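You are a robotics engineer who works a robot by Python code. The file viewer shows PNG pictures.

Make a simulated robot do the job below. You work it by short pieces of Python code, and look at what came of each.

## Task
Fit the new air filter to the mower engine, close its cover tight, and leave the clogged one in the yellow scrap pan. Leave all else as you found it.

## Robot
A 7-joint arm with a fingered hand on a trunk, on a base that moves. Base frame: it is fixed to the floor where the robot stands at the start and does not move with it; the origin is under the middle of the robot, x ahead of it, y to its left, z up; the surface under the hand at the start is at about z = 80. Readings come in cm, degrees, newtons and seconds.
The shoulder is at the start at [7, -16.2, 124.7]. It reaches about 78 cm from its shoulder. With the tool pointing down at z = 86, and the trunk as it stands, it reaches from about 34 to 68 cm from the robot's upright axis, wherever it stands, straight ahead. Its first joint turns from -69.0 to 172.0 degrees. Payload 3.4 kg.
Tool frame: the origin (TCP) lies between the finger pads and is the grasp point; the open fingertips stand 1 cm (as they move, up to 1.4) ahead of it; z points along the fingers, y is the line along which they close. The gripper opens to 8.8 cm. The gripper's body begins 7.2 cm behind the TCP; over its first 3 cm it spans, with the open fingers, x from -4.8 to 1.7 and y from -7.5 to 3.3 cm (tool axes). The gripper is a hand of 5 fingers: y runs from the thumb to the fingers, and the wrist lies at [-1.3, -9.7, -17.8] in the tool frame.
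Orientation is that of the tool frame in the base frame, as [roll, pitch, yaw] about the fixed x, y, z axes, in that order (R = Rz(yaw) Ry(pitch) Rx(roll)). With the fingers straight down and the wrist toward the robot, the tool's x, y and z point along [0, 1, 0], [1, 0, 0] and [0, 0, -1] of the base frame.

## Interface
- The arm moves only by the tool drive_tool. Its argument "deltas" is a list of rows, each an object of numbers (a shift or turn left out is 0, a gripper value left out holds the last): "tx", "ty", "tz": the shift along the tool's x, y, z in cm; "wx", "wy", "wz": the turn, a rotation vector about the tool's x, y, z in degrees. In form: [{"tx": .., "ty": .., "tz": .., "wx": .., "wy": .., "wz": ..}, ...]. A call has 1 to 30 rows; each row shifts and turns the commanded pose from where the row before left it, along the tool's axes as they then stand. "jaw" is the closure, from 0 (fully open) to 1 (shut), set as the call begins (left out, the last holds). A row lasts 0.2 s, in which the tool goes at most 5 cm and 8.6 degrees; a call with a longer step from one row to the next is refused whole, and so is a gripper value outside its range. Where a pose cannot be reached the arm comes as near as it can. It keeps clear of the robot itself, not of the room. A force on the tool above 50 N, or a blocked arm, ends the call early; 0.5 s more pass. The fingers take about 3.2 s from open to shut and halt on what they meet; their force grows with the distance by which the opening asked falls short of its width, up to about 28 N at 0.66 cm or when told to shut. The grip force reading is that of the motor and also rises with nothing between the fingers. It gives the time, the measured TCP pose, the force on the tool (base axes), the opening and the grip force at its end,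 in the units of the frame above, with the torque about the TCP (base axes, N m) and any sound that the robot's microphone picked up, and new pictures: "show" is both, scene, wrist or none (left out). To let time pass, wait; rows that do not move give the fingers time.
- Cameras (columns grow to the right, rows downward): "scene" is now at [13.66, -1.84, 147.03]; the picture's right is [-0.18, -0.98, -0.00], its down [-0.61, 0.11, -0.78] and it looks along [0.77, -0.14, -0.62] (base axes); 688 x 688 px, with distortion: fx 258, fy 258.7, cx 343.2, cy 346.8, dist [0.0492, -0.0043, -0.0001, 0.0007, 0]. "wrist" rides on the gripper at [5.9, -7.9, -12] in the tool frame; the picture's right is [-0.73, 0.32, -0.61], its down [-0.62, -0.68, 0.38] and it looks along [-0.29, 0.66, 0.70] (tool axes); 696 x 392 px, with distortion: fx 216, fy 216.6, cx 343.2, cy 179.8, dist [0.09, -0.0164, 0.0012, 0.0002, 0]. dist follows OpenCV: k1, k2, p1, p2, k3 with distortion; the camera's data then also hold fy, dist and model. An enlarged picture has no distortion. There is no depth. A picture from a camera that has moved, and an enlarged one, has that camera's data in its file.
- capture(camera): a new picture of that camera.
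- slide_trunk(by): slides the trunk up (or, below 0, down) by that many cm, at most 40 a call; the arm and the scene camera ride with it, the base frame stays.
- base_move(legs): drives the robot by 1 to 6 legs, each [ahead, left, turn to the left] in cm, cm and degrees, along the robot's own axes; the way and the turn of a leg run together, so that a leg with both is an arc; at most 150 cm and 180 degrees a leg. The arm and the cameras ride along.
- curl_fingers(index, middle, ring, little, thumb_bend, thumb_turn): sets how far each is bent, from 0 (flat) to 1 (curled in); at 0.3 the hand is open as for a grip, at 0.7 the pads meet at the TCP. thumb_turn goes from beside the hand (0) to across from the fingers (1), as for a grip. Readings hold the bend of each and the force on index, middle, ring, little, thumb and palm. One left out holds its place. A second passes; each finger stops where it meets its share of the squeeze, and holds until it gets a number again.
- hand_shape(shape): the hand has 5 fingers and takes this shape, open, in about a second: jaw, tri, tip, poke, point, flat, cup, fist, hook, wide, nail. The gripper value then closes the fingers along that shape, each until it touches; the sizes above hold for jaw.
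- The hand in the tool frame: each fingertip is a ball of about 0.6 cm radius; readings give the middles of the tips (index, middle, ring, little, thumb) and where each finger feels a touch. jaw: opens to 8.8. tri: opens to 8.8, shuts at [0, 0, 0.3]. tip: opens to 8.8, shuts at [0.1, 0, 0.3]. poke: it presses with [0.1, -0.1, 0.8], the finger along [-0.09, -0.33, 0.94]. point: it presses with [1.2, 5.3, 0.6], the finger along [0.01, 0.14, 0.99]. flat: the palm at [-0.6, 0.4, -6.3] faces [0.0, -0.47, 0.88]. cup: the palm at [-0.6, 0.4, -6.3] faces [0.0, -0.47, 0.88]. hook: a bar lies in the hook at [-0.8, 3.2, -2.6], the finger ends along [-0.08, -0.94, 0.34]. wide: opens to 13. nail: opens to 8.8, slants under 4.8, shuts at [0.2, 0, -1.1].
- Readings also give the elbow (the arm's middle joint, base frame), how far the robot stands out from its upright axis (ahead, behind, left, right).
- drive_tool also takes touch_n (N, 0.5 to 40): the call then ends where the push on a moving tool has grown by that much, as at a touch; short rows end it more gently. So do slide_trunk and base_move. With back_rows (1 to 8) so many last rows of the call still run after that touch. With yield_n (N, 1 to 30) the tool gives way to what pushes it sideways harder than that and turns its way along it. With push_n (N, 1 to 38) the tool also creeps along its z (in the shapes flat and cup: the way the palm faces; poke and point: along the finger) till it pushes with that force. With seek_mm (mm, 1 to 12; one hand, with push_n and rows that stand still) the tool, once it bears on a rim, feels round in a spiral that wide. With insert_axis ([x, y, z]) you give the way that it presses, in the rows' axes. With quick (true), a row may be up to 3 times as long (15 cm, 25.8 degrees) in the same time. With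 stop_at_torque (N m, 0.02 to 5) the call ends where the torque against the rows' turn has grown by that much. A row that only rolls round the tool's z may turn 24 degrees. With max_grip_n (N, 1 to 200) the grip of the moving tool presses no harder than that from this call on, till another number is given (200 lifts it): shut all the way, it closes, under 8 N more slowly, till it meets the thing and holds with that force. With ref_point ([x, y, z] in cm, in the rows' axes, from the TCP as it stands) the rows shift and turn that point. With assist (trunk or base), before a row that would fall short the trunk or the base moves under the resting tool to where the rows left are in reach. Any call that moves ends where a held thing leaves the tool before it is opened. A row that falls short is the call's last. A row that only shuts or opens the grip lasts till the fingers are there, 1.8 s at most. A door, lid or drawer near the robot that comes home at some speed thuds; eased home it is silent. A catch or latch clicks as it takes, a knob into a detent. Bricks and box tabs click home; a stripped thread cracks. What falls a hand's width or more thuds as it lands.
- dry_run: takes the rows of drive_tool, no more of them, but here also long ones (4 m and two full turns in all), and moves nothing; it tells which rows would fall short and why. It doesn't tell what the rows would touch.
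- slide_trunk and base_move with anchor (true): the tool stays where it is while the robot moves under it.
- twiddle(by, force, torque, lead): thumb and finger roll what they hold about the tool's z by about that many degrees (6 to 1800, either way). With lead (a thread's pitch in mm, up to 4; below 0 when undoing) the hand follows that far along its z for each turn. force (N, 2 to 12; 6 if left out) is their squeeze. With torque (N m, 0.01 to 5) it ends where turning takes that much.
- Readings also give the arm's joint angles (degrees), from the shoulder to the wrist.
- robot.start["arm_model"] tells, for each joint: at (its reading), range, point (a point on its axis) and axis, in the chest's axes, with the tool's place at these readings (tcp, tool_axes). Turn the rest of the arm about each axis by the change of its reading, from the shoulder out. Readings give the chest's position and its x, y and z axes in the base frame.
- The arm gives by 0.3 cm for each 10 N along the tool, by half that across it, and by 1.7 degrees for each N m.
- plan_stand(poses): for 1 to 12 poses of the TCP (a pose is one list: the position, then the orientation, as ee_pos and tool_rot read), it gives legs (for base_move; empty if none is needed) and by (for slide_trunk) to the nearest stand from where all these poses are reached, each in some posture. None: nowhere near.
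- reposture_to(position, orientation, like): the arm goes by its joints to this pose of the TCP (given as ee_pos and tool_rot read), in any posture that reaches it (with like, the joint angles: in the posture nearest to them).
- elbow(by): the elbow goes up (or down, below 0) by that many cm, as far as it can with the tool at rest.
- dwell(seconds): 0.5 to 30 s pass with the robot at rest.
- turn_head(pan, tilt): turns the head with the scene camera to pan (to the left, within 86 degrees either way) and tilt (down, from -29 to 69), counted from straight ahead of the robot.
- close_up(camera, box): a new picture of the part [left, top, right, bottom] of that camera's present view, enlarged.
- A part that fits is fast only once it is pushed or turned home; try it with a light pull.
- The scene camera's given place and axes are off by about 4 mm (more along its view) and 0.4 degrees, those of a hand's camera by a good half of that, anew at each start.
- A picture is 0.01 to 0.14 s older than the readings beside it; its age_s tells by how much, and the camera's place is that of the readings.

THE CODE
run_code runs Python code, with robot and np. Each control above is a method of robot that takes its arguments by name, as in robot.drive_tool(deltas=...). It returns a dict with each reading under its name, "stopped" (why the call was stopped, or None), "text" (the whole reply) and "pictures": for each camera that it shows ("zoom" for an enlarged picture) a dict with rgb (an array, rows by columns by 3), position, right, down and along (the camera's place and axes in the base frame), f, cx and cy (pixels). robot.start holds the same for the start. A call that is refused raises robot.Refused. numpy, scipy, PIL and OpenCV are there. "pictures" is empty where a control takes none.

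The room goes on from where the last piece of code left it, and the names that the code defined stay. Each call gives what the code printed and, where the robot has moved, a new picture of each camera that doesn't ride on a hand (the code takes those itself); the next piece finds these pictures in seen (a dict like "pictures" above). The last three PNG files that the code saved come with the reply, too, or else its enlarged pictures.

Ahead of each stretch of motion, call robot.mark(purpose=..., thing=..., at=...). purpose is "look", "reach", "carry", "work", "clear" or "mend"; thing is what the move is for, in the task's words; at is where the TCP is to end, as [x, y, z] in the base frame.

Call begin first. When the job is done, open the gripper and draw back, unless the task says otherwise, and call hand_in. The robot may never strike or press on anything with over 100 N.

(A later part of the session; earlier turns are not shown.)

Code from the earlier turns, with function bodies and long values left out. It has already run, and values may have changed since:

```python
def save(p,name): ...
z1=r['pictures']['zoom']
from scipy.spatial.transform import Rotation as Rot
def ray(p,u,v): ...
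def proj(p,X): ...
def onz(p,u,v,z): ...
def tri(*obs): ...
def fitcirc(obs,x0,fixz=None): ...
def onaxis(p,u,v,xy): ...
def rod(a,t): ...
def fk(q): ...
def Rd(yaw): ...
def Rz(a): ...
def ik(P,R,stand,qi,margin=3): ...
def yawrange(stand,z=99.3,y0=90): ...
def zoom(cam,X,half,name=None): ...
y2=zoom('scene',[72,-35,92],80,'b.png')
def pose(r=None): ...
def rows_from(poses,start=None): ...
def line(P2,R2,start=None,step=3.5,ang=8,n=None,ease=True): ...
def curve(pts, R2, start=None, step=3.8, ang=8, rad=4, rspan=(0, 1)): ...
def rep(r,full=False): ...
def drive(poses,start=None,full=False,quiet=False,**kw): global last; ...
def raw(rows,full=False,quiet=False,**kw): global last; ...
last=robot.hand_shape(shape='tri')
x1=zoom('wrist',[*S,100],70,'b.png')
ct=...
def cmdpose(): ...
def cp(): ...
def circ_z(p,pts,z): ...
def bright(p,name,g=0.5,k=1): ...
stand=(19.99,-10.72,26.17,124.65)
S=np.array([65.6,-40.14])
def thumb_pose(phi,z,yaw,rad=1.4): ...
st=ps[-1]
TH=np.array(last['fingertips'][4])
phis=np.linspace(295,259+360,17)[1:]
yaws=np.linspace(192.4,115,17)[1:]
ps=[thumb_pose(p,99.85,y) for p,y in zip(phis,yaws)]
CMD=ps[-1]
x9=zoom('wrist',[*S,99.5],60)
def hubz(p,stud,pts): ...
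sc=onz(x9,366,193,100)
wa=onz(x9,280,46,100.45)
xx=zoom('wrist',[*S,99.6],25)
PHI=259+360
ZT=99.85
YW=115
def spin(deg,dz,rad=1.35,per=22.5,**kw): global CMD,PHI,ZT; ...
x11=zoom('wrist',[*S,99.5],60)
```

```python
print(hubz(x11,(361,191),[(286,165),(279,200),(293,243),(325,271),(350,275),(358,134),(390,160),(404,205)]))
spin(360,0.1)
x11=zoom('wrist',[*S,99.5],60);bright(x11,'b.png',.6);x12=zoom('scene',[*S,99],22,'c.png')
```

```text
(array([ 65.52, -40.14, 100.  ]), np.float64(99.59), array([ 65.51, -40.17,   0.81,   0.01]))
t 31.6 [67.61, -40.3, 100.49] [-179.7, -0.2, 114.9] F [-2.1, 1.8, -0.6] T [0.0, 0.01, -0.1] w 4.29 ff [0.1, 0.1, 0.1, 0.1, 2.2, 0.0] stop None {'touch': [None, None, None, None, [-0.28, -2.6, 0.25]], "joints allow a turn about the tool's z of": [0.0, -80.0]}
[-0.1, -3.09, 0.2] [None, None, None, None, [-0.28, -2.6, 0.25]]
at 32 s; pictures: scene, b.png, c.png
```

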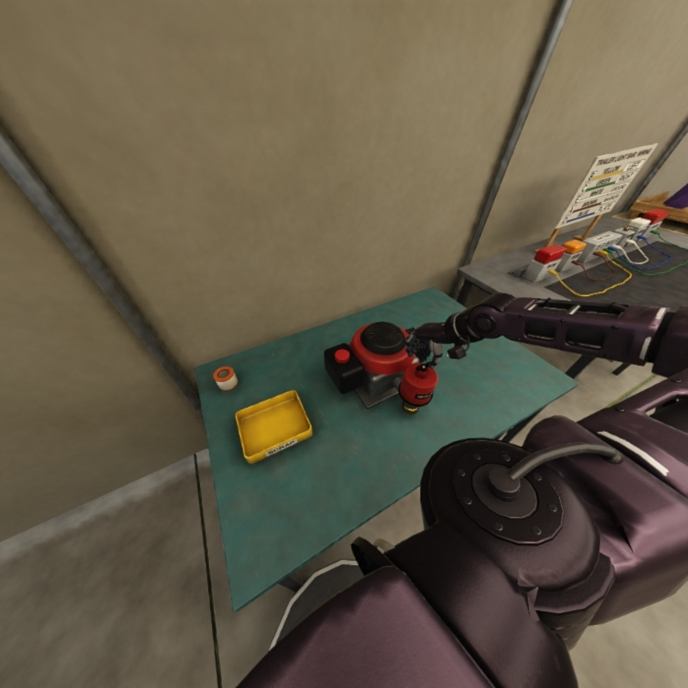

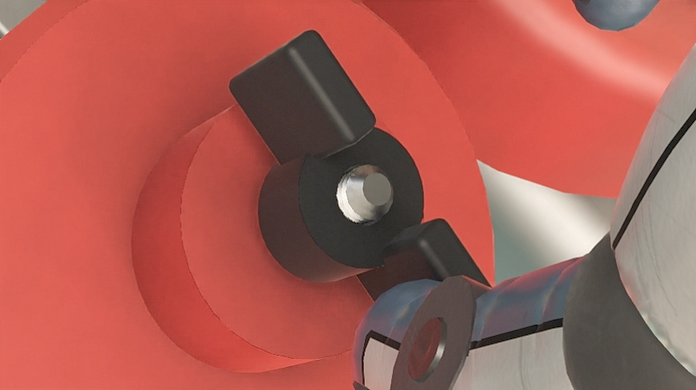

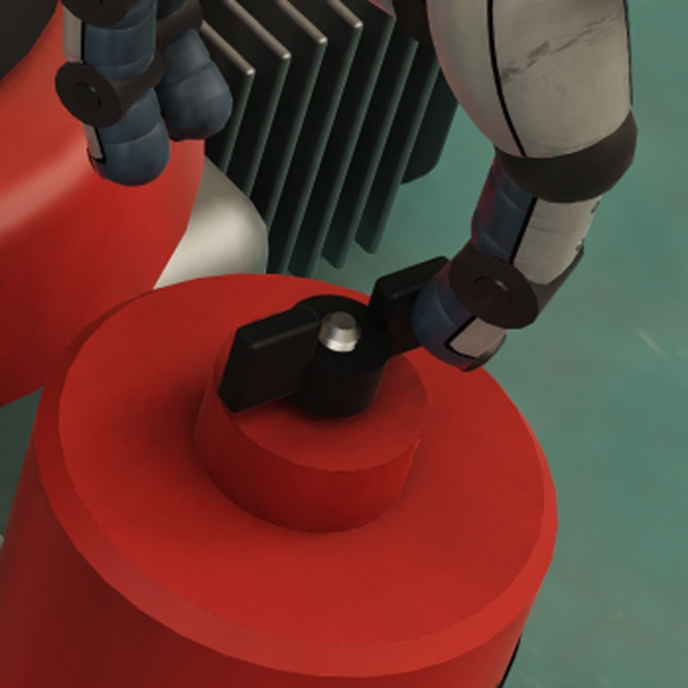

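```python
st=cp();print(st[0],CMD[0],Rot.from_matrix(st[1]).as_euler('xyz',degrees=True))
CMD=st
spin(360,0.03)
x11=zoom('wrist',[*S,99.5],60);bright(x11,'b.png',.6);x12=zoom('scene',[*S,99],22,'c.png')
```

```text
[ 67.89 -40.21 100.41] [ 67.74 -40.26 100.26] [180.     0.   114.95]
t 36.2 [67.48, -40.35, 100.24] [-179.7, -0.1, 114.9] F [-0.9, 2.0, -0.2] T [0.01, -0.01, -0.06] w 4.24 ff [0.1, 0.0, 0.0, 0.0, 2.3, 0.0] stop None {'touch': [None, None, None, None, [-0.26, -2.45, 0.16]], "joints allow a turn about the tool's z of": [0.0, 0.0]}
[-0.15, -3.01, 0.34] [None, None, None, None, [-0.26, -2.45, 0.16]]
at 37 s; pictures: scene, b.png, c.png
```

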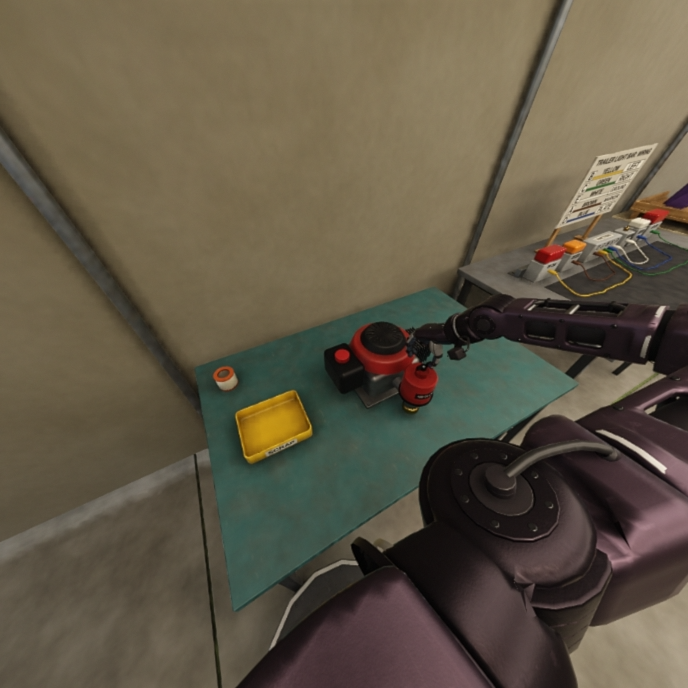

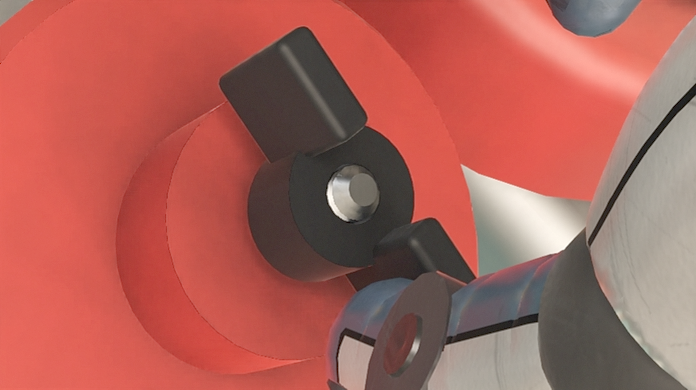

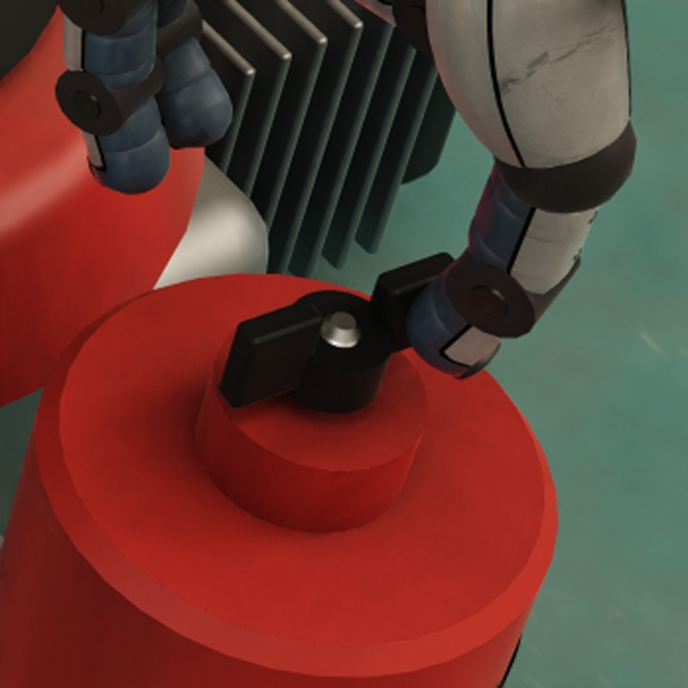

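```python
TURNS=4
for i in range(2):
    CMD=cp();spin(360,0.1);TURNS+=1
    if not 1.2<last['finger forces'][4]<5 or last['stopped']: break
print(TURNS)
x11=zoom('wrist',[*S,99.5],60);bright(x11,'b.png',.6);x12=zoom('scene',[*S,99],22,'c.png')
```

```text
t 40.5 [67.67, -40.35, 100.29] [-179.9, -0.1, 115.0] F [0.3, -0.2, 0.5] T [0.01, 0.02, 0.01] w 4.03 ff [0.1, 0.1, 0.0, 0.1, 0.2, 0.1] stop None {"joints allow a turn about the tool's z of": [0.0, 0.0]}
[-0.03, -2.61, 0.18] None
5
at 40 s; pictures: scene, b.png, c.png
```

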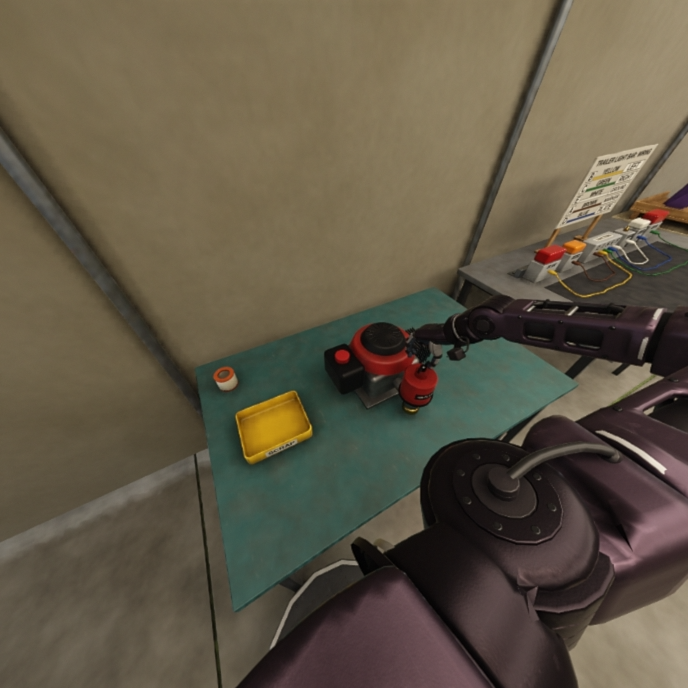

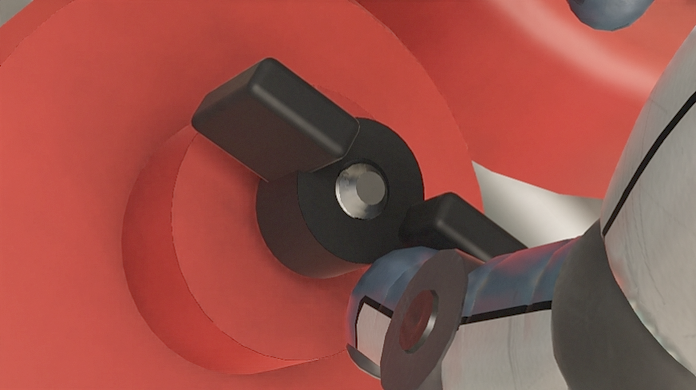

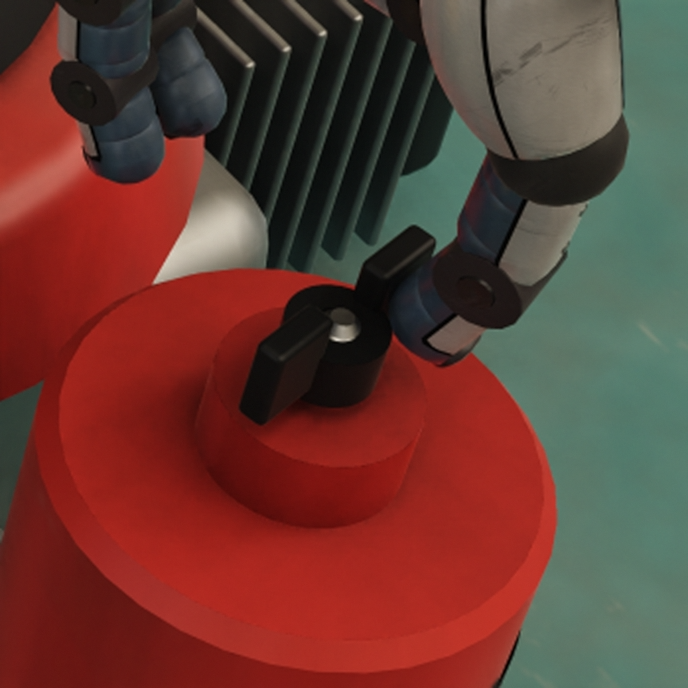

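```python
h=hubz(x11,(371,187),[(298,175),(300,205),(318,241),(352,262),(362,118),(400,134),(424,180)]);print(h)
wa=onz(x11,263,64,100.75);wb=onz(x11,345,135,100.75);wc=onz(x11,448,201,100.75)
ang=np.degrees(np.arctan2(*(wa-wc)[1::-1]));print(wa,wb,wc,ang)
YN=float(ang);ZN=99.62
robot.mark(purpose='reach',thing='loose wing nut',at=[65.6,-40.14,ZN])
st=cp()
Pn=np.array([*S,ZN])+Rd(YN)@[0.06,0,0]
ps=line(Pn+[0,0,.3]+Rd(YN)@[0,0.3,0],Rd(YN),start=st,n=2);ps+=line(Pn,Rd(YN),start=ps[-1],n=2)
drive(ps,start=st,jaw=0.72)
x13=zoom('wrist',[*S,99.5],60);bright(x13,'a.png',.6)
raw([{}]*5,jaw=1,max_grip_n=9,full=True)
x14=zoom('wrist',[*S,99.5],60);bright(x14,'b.png',.6);x12=zoom('scene',[*S,99],22,'c.png')
```

```text
(array([ 65.62, -40.13, 100.  ]), np.float64(99.85), array([ 65.62, -40.12,   0.81,   0.01]))
[ 64.83 -38.35 100.75] [ 65.22 -39.43 100.75] [ 65.88 -40.65 100.75] 114.49358366819108
t 41.7 [65.39, -40.28, 99.57] [-180.0, 0.0, 114.4] F [0.6, 0.7, 0.6] T [0.01, -0.01, -0.01] w 2.57 ff [0.0, 0.1, 0.0, 0.0, 0.0, 0.0] stop None {"joints allow a turn about the tool's z of": [0.0, 0.0]}
time: 44.1
ee_pos: [65.67, -40.24, 99.49]
tool_rot: [-180.0, 0.0, 114.4]
wrist_force: [2.0, 0.6, -0.8]
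mean force: [0.98, 0.73, 0.17]
ft_torque: [0.03, -0.02, -0.02]
grip_width: 0.86
gripper_force: 6.2
bend: [0.67, 0.67, 1.0, 1.0, 0.65, 1.0]
finger forces: [5.1, 4.3, 0.0, 0.0, 6.7, 0.0]
fingertips: [[0.64, 0.89, 0.29], [-0.85, 0.88, 0.37], [-2.11, -0.61, -5.33], [-3.14, -0.52, -5.88], [0.0, -1.08, 0.2]]
touch: [[0.5, 0.58, 0.26], [-0.54, 0.62, 0.3], -, -, [-0.04, -0.7, 0.18]]
joint angles: [69.9, 119.7, -96.1, 118.8, 86.2, -27.6, 1.7]
elbow: [34.86, -52.65, 128.77]
joints allow a turn about the tool's z of: [0.0, 0.0]
at 44 s; pictures: scene, a.png, b.png, c.png
```

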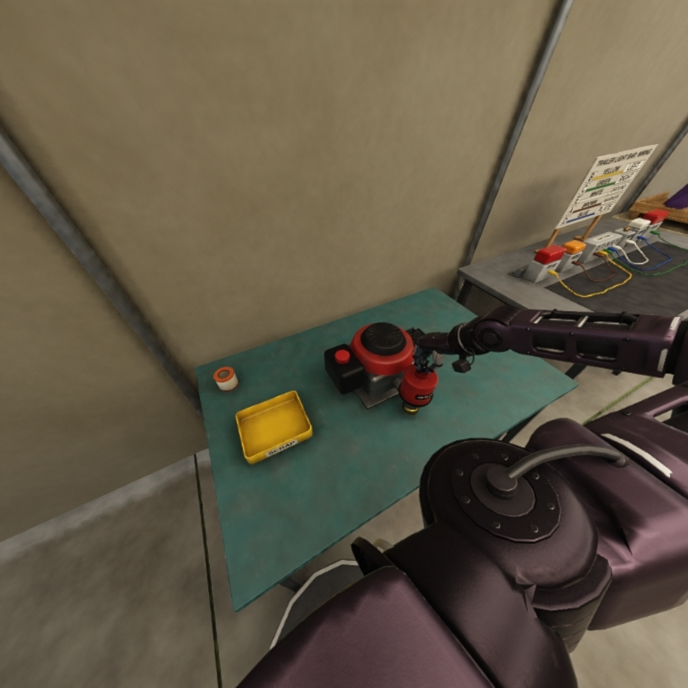

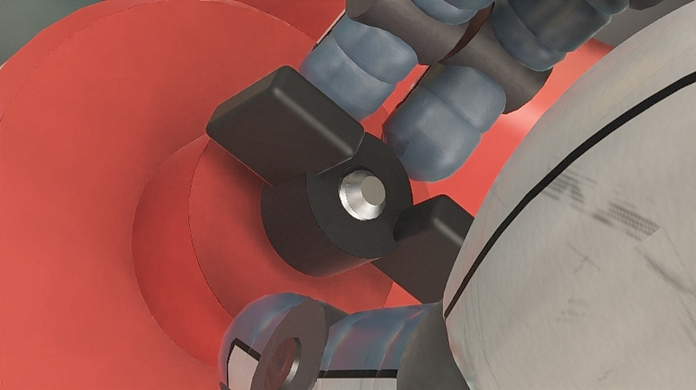

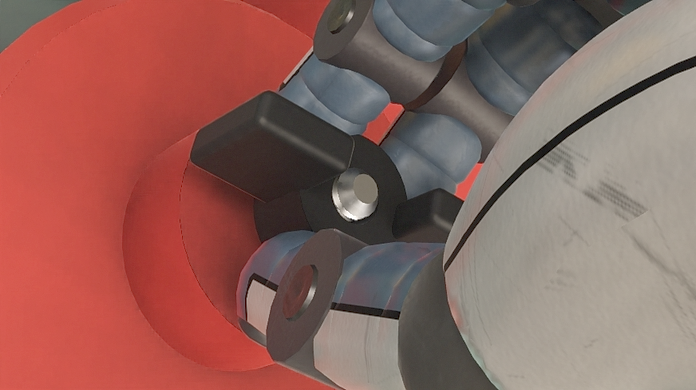

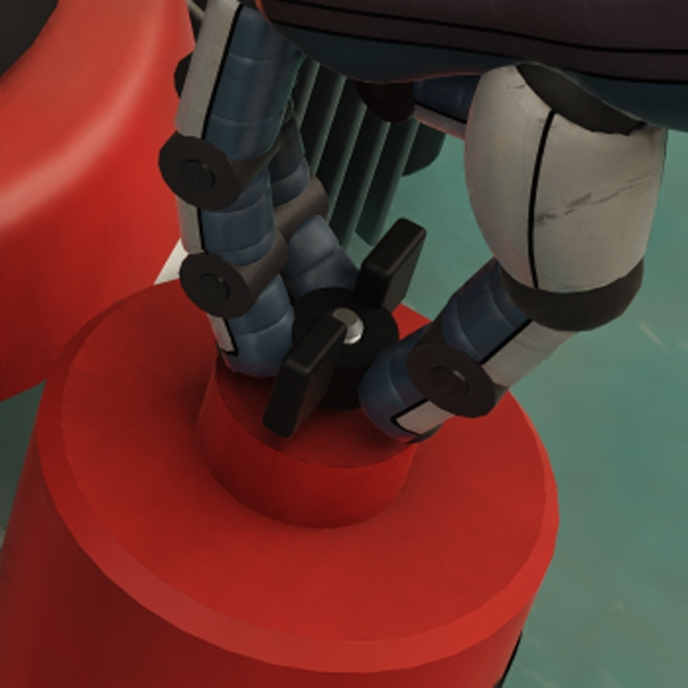

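```python
NUT=np.array([58.5,-17.5]);COV=np.array([57.0,-28.0])
robot.mark(purpose='carry',thing='wing nut to the table',at=[*map(float,NUT),81])
print(onz(x14,365,189,100.0))
raw([{'tz':-d} for d in (.15,.25,.3,.4,.5,.6,.6)],touch_n=6)
x15=zoom('wrist',pose()[0],60);bright(x15,'b.png',.6);x12=zoom('scene',[*S,100],26,'c.png')
st=cp()
ps=curve([[63,-34,104.5],[*NUT,96],[*NUT,82]],Rd(115),start=st,rad=6)
print(len(ps),robot.dry_run(deltas=rows_from(ps,st))['text'])
```

```text
[ 65.52 -40.13 100.  ]
t 45.9 [65.54, -40.0, 102.57] [-180.0, 0.0, 114.4] F [0.6, 0.2, 0.1] T [-0.03, -0.01, 0.03] w 0.85 ff [5.0, 4.8, 0.0, 0.1, 7.9, 0.1] stop None {'touch': [[0.54, 0.43, 0.29], [-0.52, 0.54, 0.26], None, None, [-0.04, -0.8, 0.25]], "joints allow a turn about the tool's z of": [0.0, -80.0]}
13 would fall short: row 6, 7, 8 (row 6: joint 4 at its end (1 is at the shoulder); short by 3.5 cm and 0.0 degrees; another posture of the arm reaches the last pose; with assist the robot looks for a place from which the rows are in reach)
fingertips at the last pose, as now bent (base frame): [[58.9, -16.5, 81.7], [59.6, -17.8, 81.6], [59.0, -19.6, 87.5], [59.4, -20.5, 87.9], [57.4, -18.0, 81.8]]
at 46 s; pictures: scene, b.png, c.png
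```

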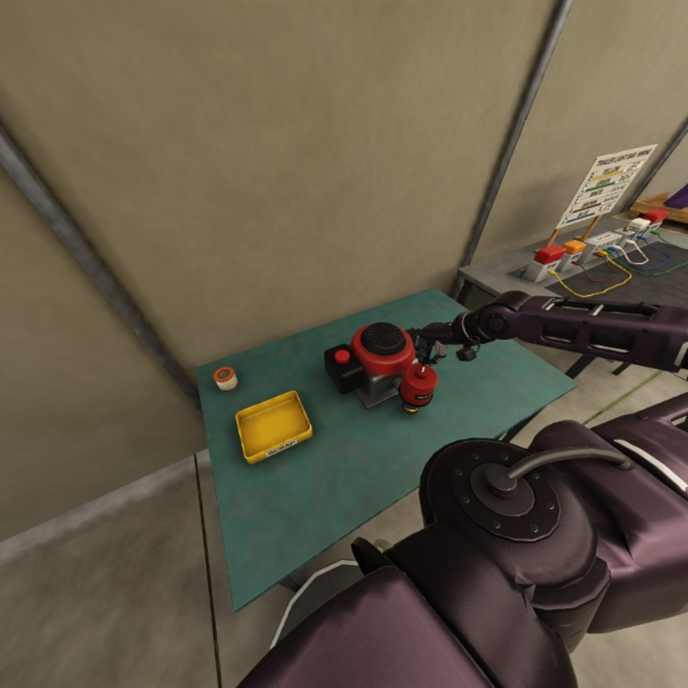

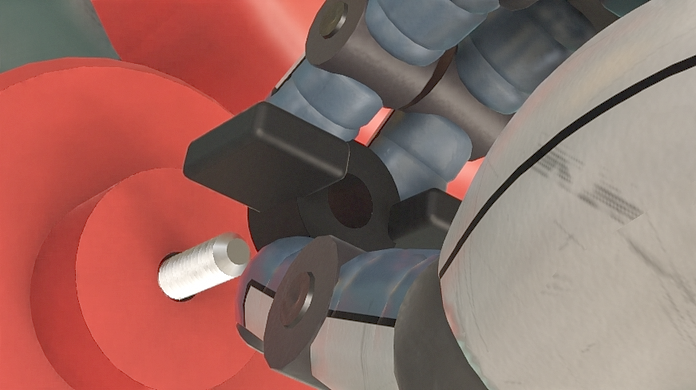

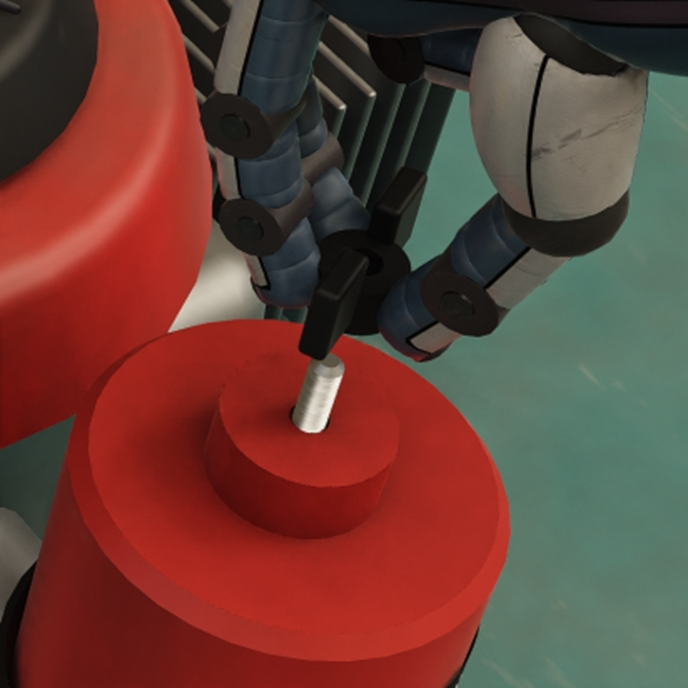

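```python
qn=np.array(last['joint angles'])
def chk(ps,q=None,show=3):
    q=qn.copy() if q is None else q;out=[]
    for P,R in ps:
        q,e=ik(P,R,stand,q,margin=1);out.append(np.r_[q,e])
    out=np.array(out);print('  min',out.min(0).round(1),'\n  max',out.max(0).round(1),'\n  end',out[-1].round(),'elbow',(Rz(stand[2])@fk(q)[2][3]+[stand[0],stand[1],stand[3]]).round())
    return q
for xy,yaw,via in [((60,-48),115,[(61,-47,103)]),((56,-39),135,[(57,-39,103)]),((61,-28),140,[(62,-30,103)]),((62,-20),140,[(63,-26,103)]),((64,-55),105,[(64,-53,110)]),((60,-27),150,[(61,-29,110)])]:
    ps=curve(via+[[*xy,90],[*xy,81.5]],Rd(yaw),start=st,rad=6)
    print(xy,yaw,robot.dry_run(deltas=rows_from(ps,st))['text'].split('\n')[0]);chk(ps)
print('cyl head',onz(y2,490,270,86),onz(y2,455,160,92), onz(z1,548,305,84),onz(z1,565,245,90),onz(z1,565,245,93))
```

```text
(60, -48) 115 every row is in reach
  min [  70.8  123.4 -146.    90.4   93.9  -36.1  -50.     0. ] 
  max [116.7 130.8 -91.8 119.2 108.  -22.4  -5.    0. ] 
  end [ 117.  130. -146.   90.  103.  -26.  -50.    0.] elbow [ 30. -51. 114.]
(56, -39) 135 every row is in reach
  min [  70.   109.2 -146.   107.5   90.9  -31.8 -105.5    0. ] 
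  max [ 92.7 133.1 -91.5 130.5 163.   -4.8  -2.1   1.3] 
  end [  86.  109. -146.  108.  163.   -5. -105.    1.] elbow [ 38. -53. 123.]
(61, -28) 140 every row is in reach
  min [  69.5   86.5 -146.   112.   -40.3  -34.8    1.8    0. ] 
  max [ 92.2 121.6 -89.9 136.1  88.6 -12.4 110.9   0. ] 
  end [  79.   87. -143.  112.  -40.  -13.  111.    0.] elbow [ 50. -48. 122.]
(62, -20) 140 every row is in reach
  min [  53.    77.8 -111.5  116.2   -4.6  -40.6    2.5    0. ] 
  max [ 73.3 121.3 -89.  139.2  88.1 -23.7  78.6   0. ] 
  end [  53.   78. -110.  116.   -5.  -24.   79.    0.] elbow [ 52. -46. 118.]
(64, -55) 105 every row is in reach
  min [  70.9  121.9 -146.    71.4   94.4  -50.8  -54.1    0. ] 
  max [128.  128.3 -85.9 118.4 116.6 -29.1  -4.7   0. ] 
  end [ 128.  127. -146.   71.  108.  -33.  -53.    0.] elbow [ 34. -50. 112.]
(60, -27) 150 every row is in reach
  min [  58.8   87.  -135.7  111.4  -42.2  -42.4    0.5    0. ] 
  max [ 81.4 123.4 -77.2 140.6  90.2  -5.9 104.2   0. ] 
  end [  59.   87. -120.  111.  -42.   -6.  104.    0.] elbow [ 49. -48. 121.]
cyl head [ 80.18 -50.72  86.  ] [ 86.15 -49.61  92.  ] [ 80.73 -54.33  84.  ] [ 80.05 -53.61  90.  ] [ 76.56 -50.88  93.  ]
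at 46 s; pictures: scene
```

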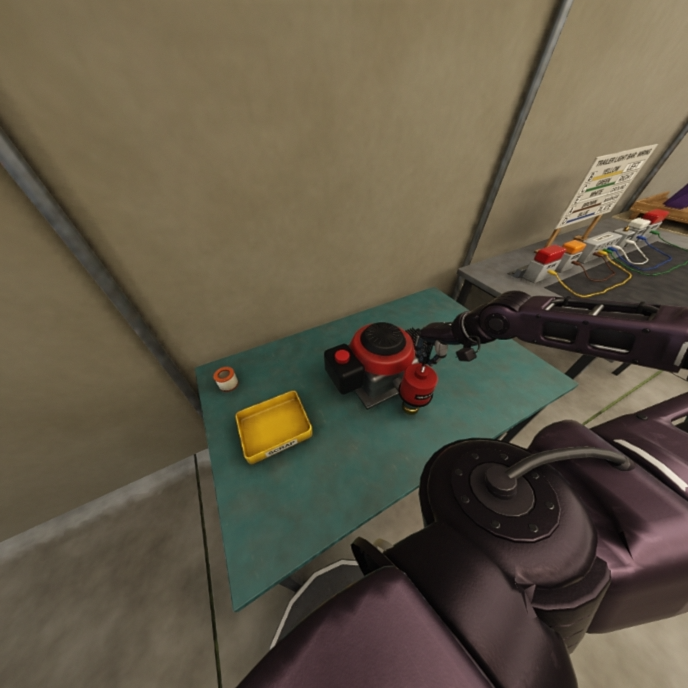

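```python
NUT=np.array([63.5,-22.0]);YT=118
robot.mark(purpose='carry',thing='wing nut to the table',at=[*map(float,NUT),81])
ps=curve([[65,-30,103],[64.2,-22.5,93],[*NUT,86],[*NUT,82.3]],Rd(YT),start=st,rad=6,step=3.5)
t=robot.dry_run(deltas=rows_from(ps,st))['text'].split('\n')[0];print(t);chk(ps)
if t.startswith('every'):
    drive(ps,start=st)
    raw([{'tz':d} for d in [.25,.25,.2]+[.14]*9],touch_n=3.5,full=True)
    x16=zoom('wrist',pose()[0],60);bright(x16,'b.png',.6);x17=zoom('scene',pose()[0],22,'c.png')
```

```text
every row is in reach
  min [  57.8   78.2 -115.4  120.    -6.5  -43.1    3.8    0. ] 
  max [ 75.2 121.1 -89.4 136.6  87.3 -32.4  98.6   0. ] 
  end [  58.   78. -115.  120.   -6.  -40.   99.    0.] elbow [ 52. -46. 119.]
t 47.5 [64.51, -25.81, 97.38] [-179.8, 0.0, 116.1] F [-0.2, -0.3, 0.0] T [0.01, -0.03, -0.01] w 0.03 ff [0.0, 0.1, 0.1, 0.0, 0.0, 0.0] stop stopped in row 7: the held thing left the tool; the commanded pose is now the measured one {"joints allow a turn about the tool's z of": [40.0, -20.0], 'heard': 'thud', 'stopped in row 7': 'the held thing left the tool; the commanded pose is now the measured one'}
time: 50.5
ee_pos: [64.38, -25.91, 95.36]
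tool_rot: [-179.8, 0.0, 116.1]
wrist_force: [0.0, 0.2, 0.6]
ft_torque: [0.03, 0.02, 0.0]
grip_width: 0.03
gripper_force: 3.0
bend: [0.7, 0.71, 0.98, 0.99, 0.7, 1.0]
finger forces: [0.1, 0.0, 0.0, 0.0, 0.0, 0.1]
fingertips: [[0.69, 0.23, 0.42], [-0.74, 0.23, 0.27], [-2.09, -0.52, -5.01], [-2.99, -0.57, -5.43], [-0.03, -0.51, 0.26]]
joint angles: [71.3, 101.1, -103.8, 135.4, 33.1, -40.6, 60.8]
elbow: [43.74, -51.02, 125.02]
joints allow a turn about the tool's z of: [40.0, -20.0]
at 51 s; pictures: scene, b.png, c.png
```

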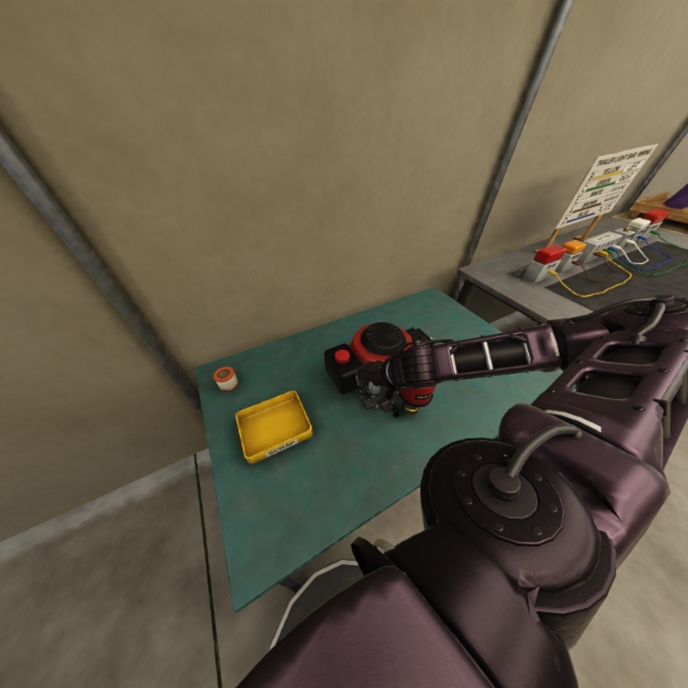

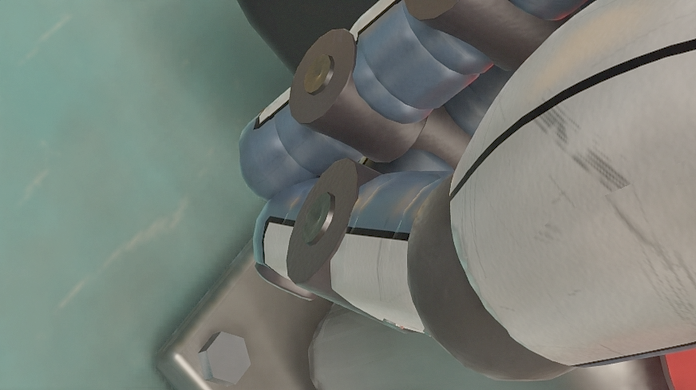

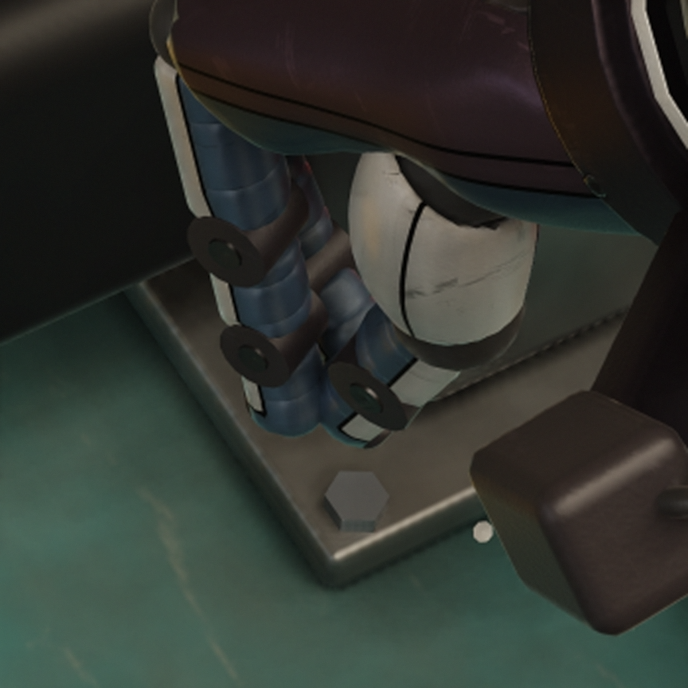

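```python
w3=robot.capture(camera='wrist')['pictures']['wrist'];bright(w3,'a.png',.8,2)
y5=robot.close_up(camera='scene',box=[300,340,460,500])['pictures']['zoom'];bright(y5,'b.png',.7)
y6=robot.close_up(camera='scene',box=[180,280,520,620])['pictures']['zoom'];bright(y6,'c.png',.7,1.5)
```

```text
at 54 s; pictures: a.png, b.png, c.png
```

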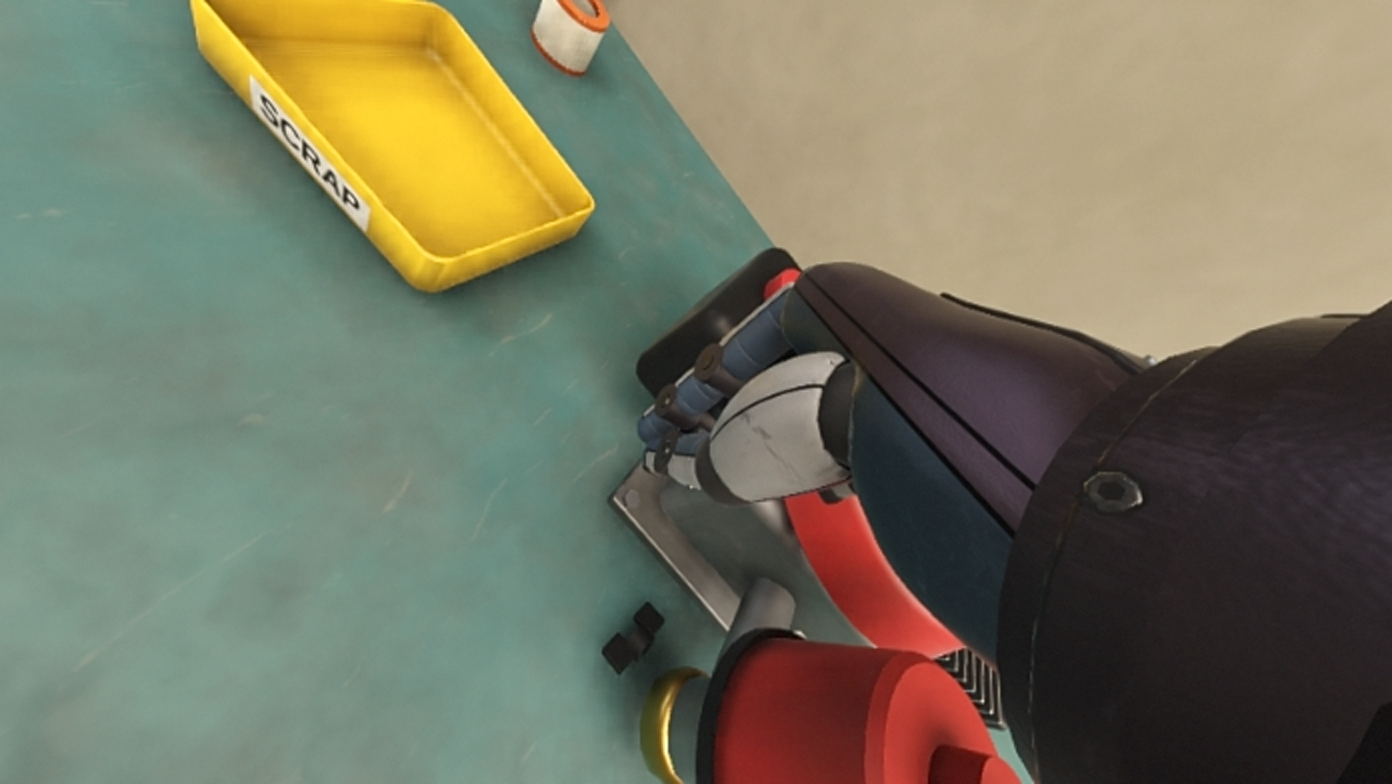

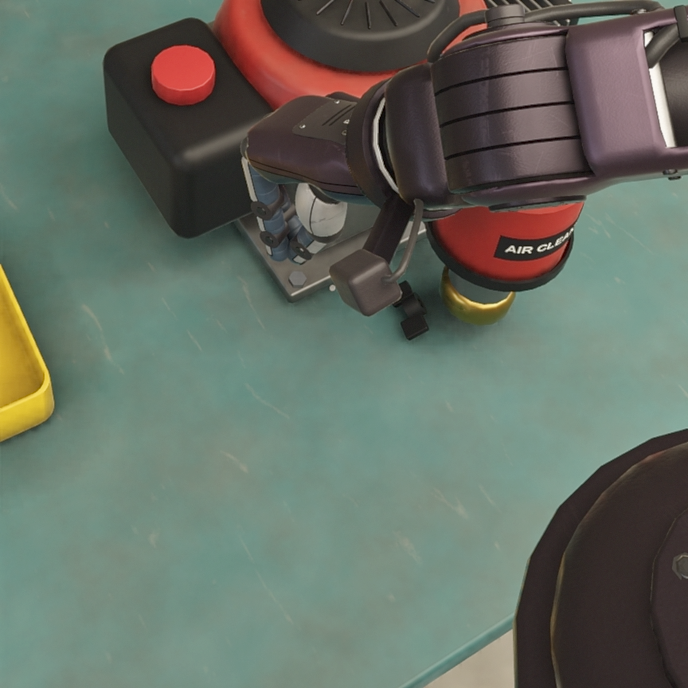

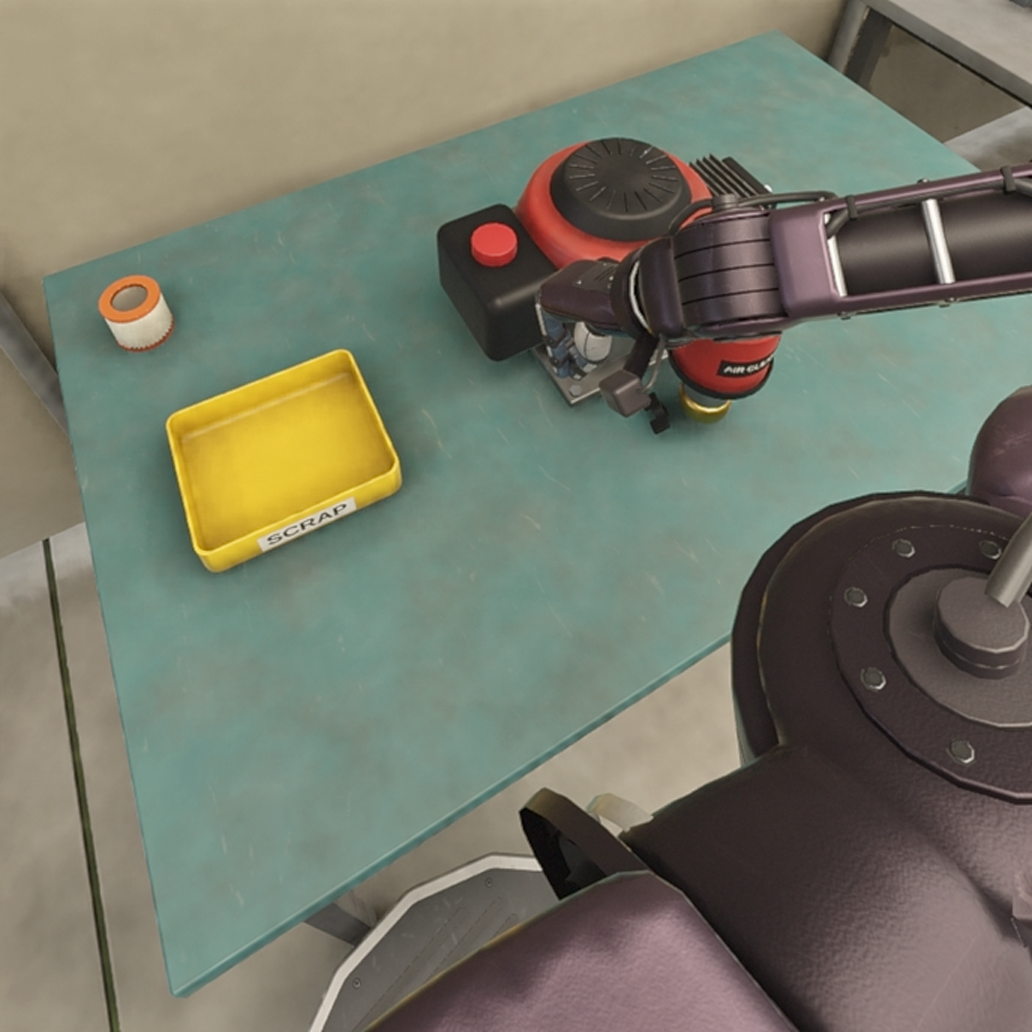

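```python
N0,e=tri((w3,316,319),(y5,411,310));print(N0,e)
n1=zoom('wrist',N0,42);bright(n1,'a.png',.45,2)
n2=zoom('scene',N0,14);bright(n2,'b.png',.45)
```

```text
[ 66.31 -35.87  80.36] [0.02, 0.02]
at 57 s; pictures: a.png, b.png
```

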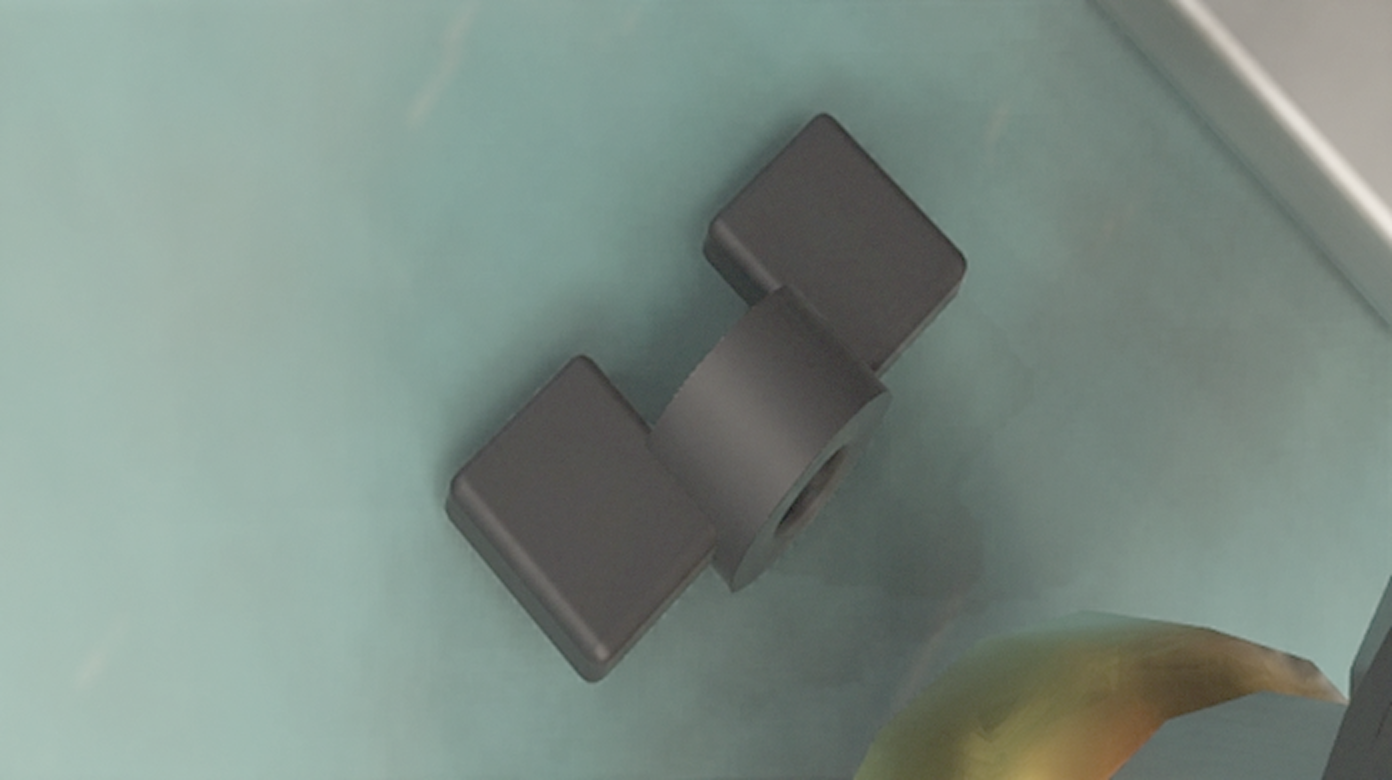

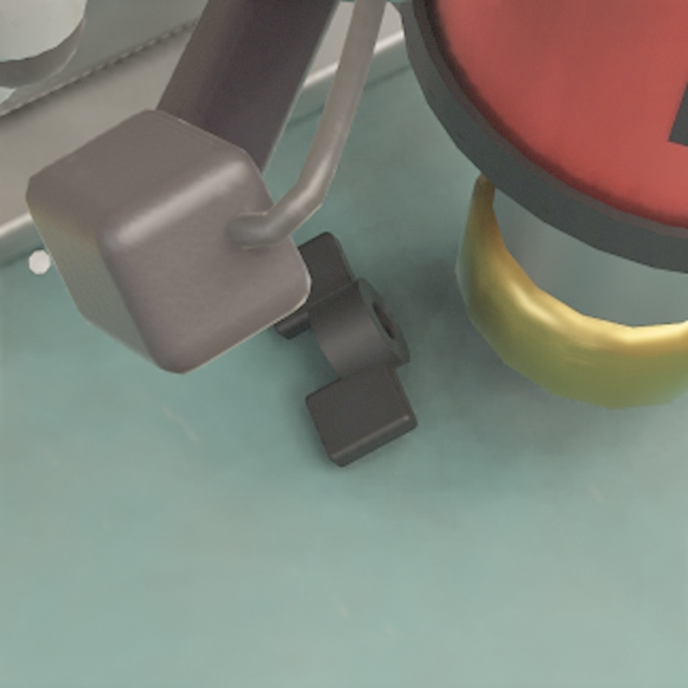

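```python
for z in (96.9,97.0,97.1,97.2): print(z,circ_z(x1,ct[0][1],z))
robot.mark(purpose='reach',thing='air filter cover',at=[65.6,-40.14,98.1])
st=cp();YC=105
Pg=np.array([*S,0])+Rd(YC)@[0.05,0.05,0]
ps=curve([[64.6,-28,103],Pg+[0,0,104],Pg+[0,0,99.2]],Rd(YC),start=st,rad=4,step=3.2)
t=robot.dry_run(deltas=rows_from(ps,st))['text'].split('\n')[0];print(t)
if t.startswith('every'):
    drive(ps,start=st,jaw=0.5)
    if not last['stopped']:
        x18=zoom('wrist',[*S,98.5],80);bright(x18,'a.png',.6);x19=zoom('scene',[*S,97],30,'c.png')
```

```text
96.9 [ 65.43 -40.26   3.73   0.06]
97.0 [ 65.38 -40.23   3.71   0.06]
97.1 [ 65.33 -40.21   3.68   0.06]
97.2 [ 65.27 -40.18   3.66   0.06]
every row is in reach
t 59.3 [65.61, -40.24, 99.26] [-179.9, -0.3, 105.3] F [-0.2, -0.2, 0.9] T [0.01, -0.02, 0.0] w 4.33 ff [0.1, 0.0, 0.0, 0.1, 0.0, 0.1] stop None {"joints allow a turn about the tool's z of": [60.0, 0.0]}
at 59 s; pictures: scene, a.png, c.png
```

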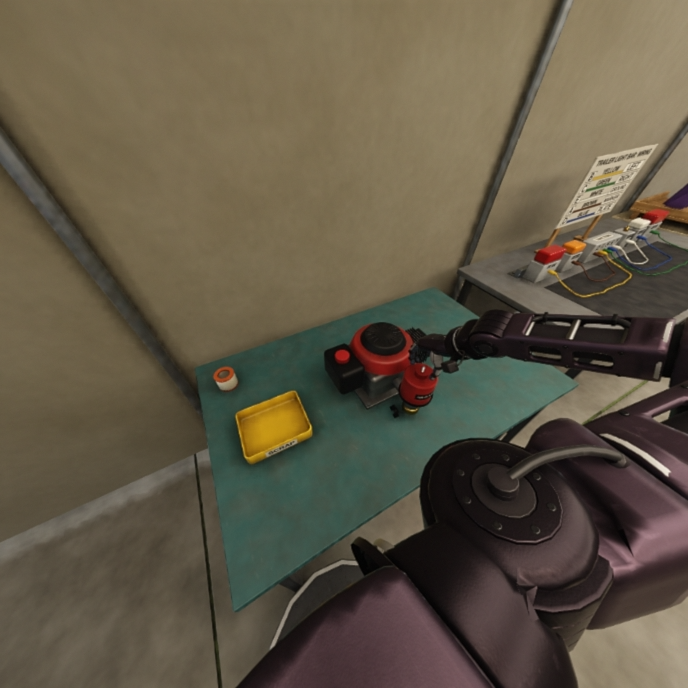

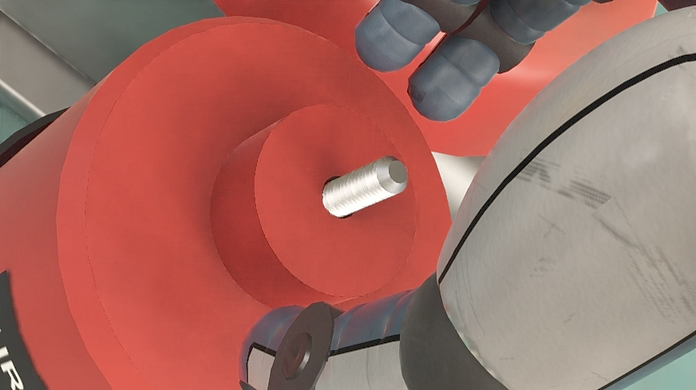

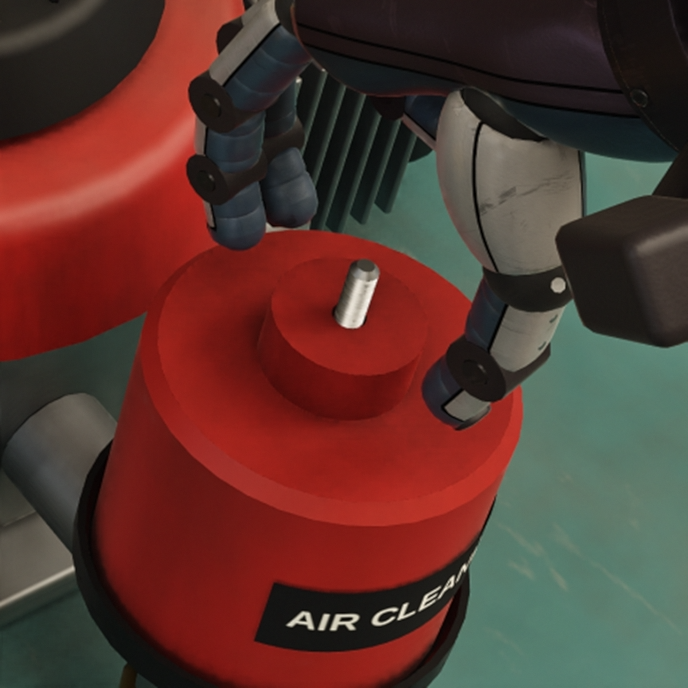

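```python
print(onz(x18,398,172,100),circ_z(x18,[(255,190),(265,245),(295,283),(335,296),(385,281),(414,225),(405,160),(370,117),(320,104),(275,125)],98.35))
st=cp()
drive(line(Pg+[0,0,97.85],Rd(YC),start=st,n=3),start=st)
raw([{}]*5,jaw=1,max_grip_n=12,full=True);GC=pose();GCc=cp()
x20=robot.close_up(camera='wrist',box=[250,170,410,260])['pictures']['zoom'];bright(x20,'a.png',.6)
COV=np.array([64.,-54.])
robot.mark(purpose='carry',thing='air filter cover to the table',at=[64,-54,89])
raw([{'tz':-d} for d in (.2,.35,.45,.5,.5)],touch_n=10,full=True)
x21=robot.close_up(camera='wrist',box=[250,170,410,260])['pictures']['zoom'];bright(x21,'b.png',.6);x22=zoom('scene',[*S,95],36,'c.png')
```

```text
[ 65.55 -40.09 100.  ] [ 65.57 -40.07   1.63   0.06]
t 60.5 [65.57, -40.07, 97.93] [-179.9, -0.3, 105.3] F [-1.0, -0.1, 1.7] T [-0.01, 0.01, 0.0] w 4.33 ff [0.1, 0.3, 0.0, 0.0, 0.1, 0.0] stop None {"joints allow a turn about the tool's z of": [60.0, 0.0]}
time: 62.6
ee_pos: [65.57, -40.07, 97.94]
tool_rot: [-179.9, -0.3, 105.3]
wrist_force: [-0.3, -0.2, 0.2]
mean force: [0.07, 0.04, -0.1]
ft_torque: [-0.04, 0.0, 0.01]
grip_width: 2.47
gripper_force: 12.0
bend: [0.59, 0.6, 1.0, 1.0, 0.58, 1.0]
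finger forces: [5.0, 5.6, 0.0, 0.1, 10.6, 0.0]
fingertips: [[0.69, 1.83, 0.31], [-0.84, 1.66, 0.36], [-2.11, -0.49, -5.4], [-3.1, -0.59, -5.8], [0.06, -1.97, 0.19]]
touch: [[0.73, 1.53, 0.28], [-0.58, 1.49, 0.19], -, -, [0.12, -1.57, 0.27]]
joint angles: [71.3, 118.3, -100.2, 121.3, 65.0, -27.9, 28.2]
elbow: [35.11, -52.73, 127.94]
joints allow a turn about the tool's z of: [60.0, 0.0]
time: 64.2
ee_pos: [65.72, -39.99, 99.86]
tool_rot: [-179.9, -0.3, 105.3]
wrist_force: [0.1, 0.4, -0.4]
ft_torque: [-0.02, -0.01, 0.03]
grip_width: 2.44
gripper_force: 11.8
bend: [0.59, 0.6, 1.0, 1.0, 0.58, 1.0]
finger forces: [5.3, 5.5, 0.0, 0.1, 11.2, 0.0]
fingertips: [[0.69, 1.83, 0.31], [-0.84, 1.66, 0.36], [-2.11, -0.33, -5.5], [-3.11, -0.45, -5.9], [0.06, -1.97, 0.19]]
touch: [[0.72, 1.44, 0.29], [-0.7, 1.36, 0.23], -, -, [0.11, -1.57, 0.17]]
joint angles: [69.7, 119.8, -95.5, 122.5, 69.5, -30.1, 25.6]
elbow: [34.77, -52.76, 128.88]
joints allow a turn about the tool's z of: [60.0, 0.0]
at 64 s; pictures: scene, a.png, b.png, c.png
```

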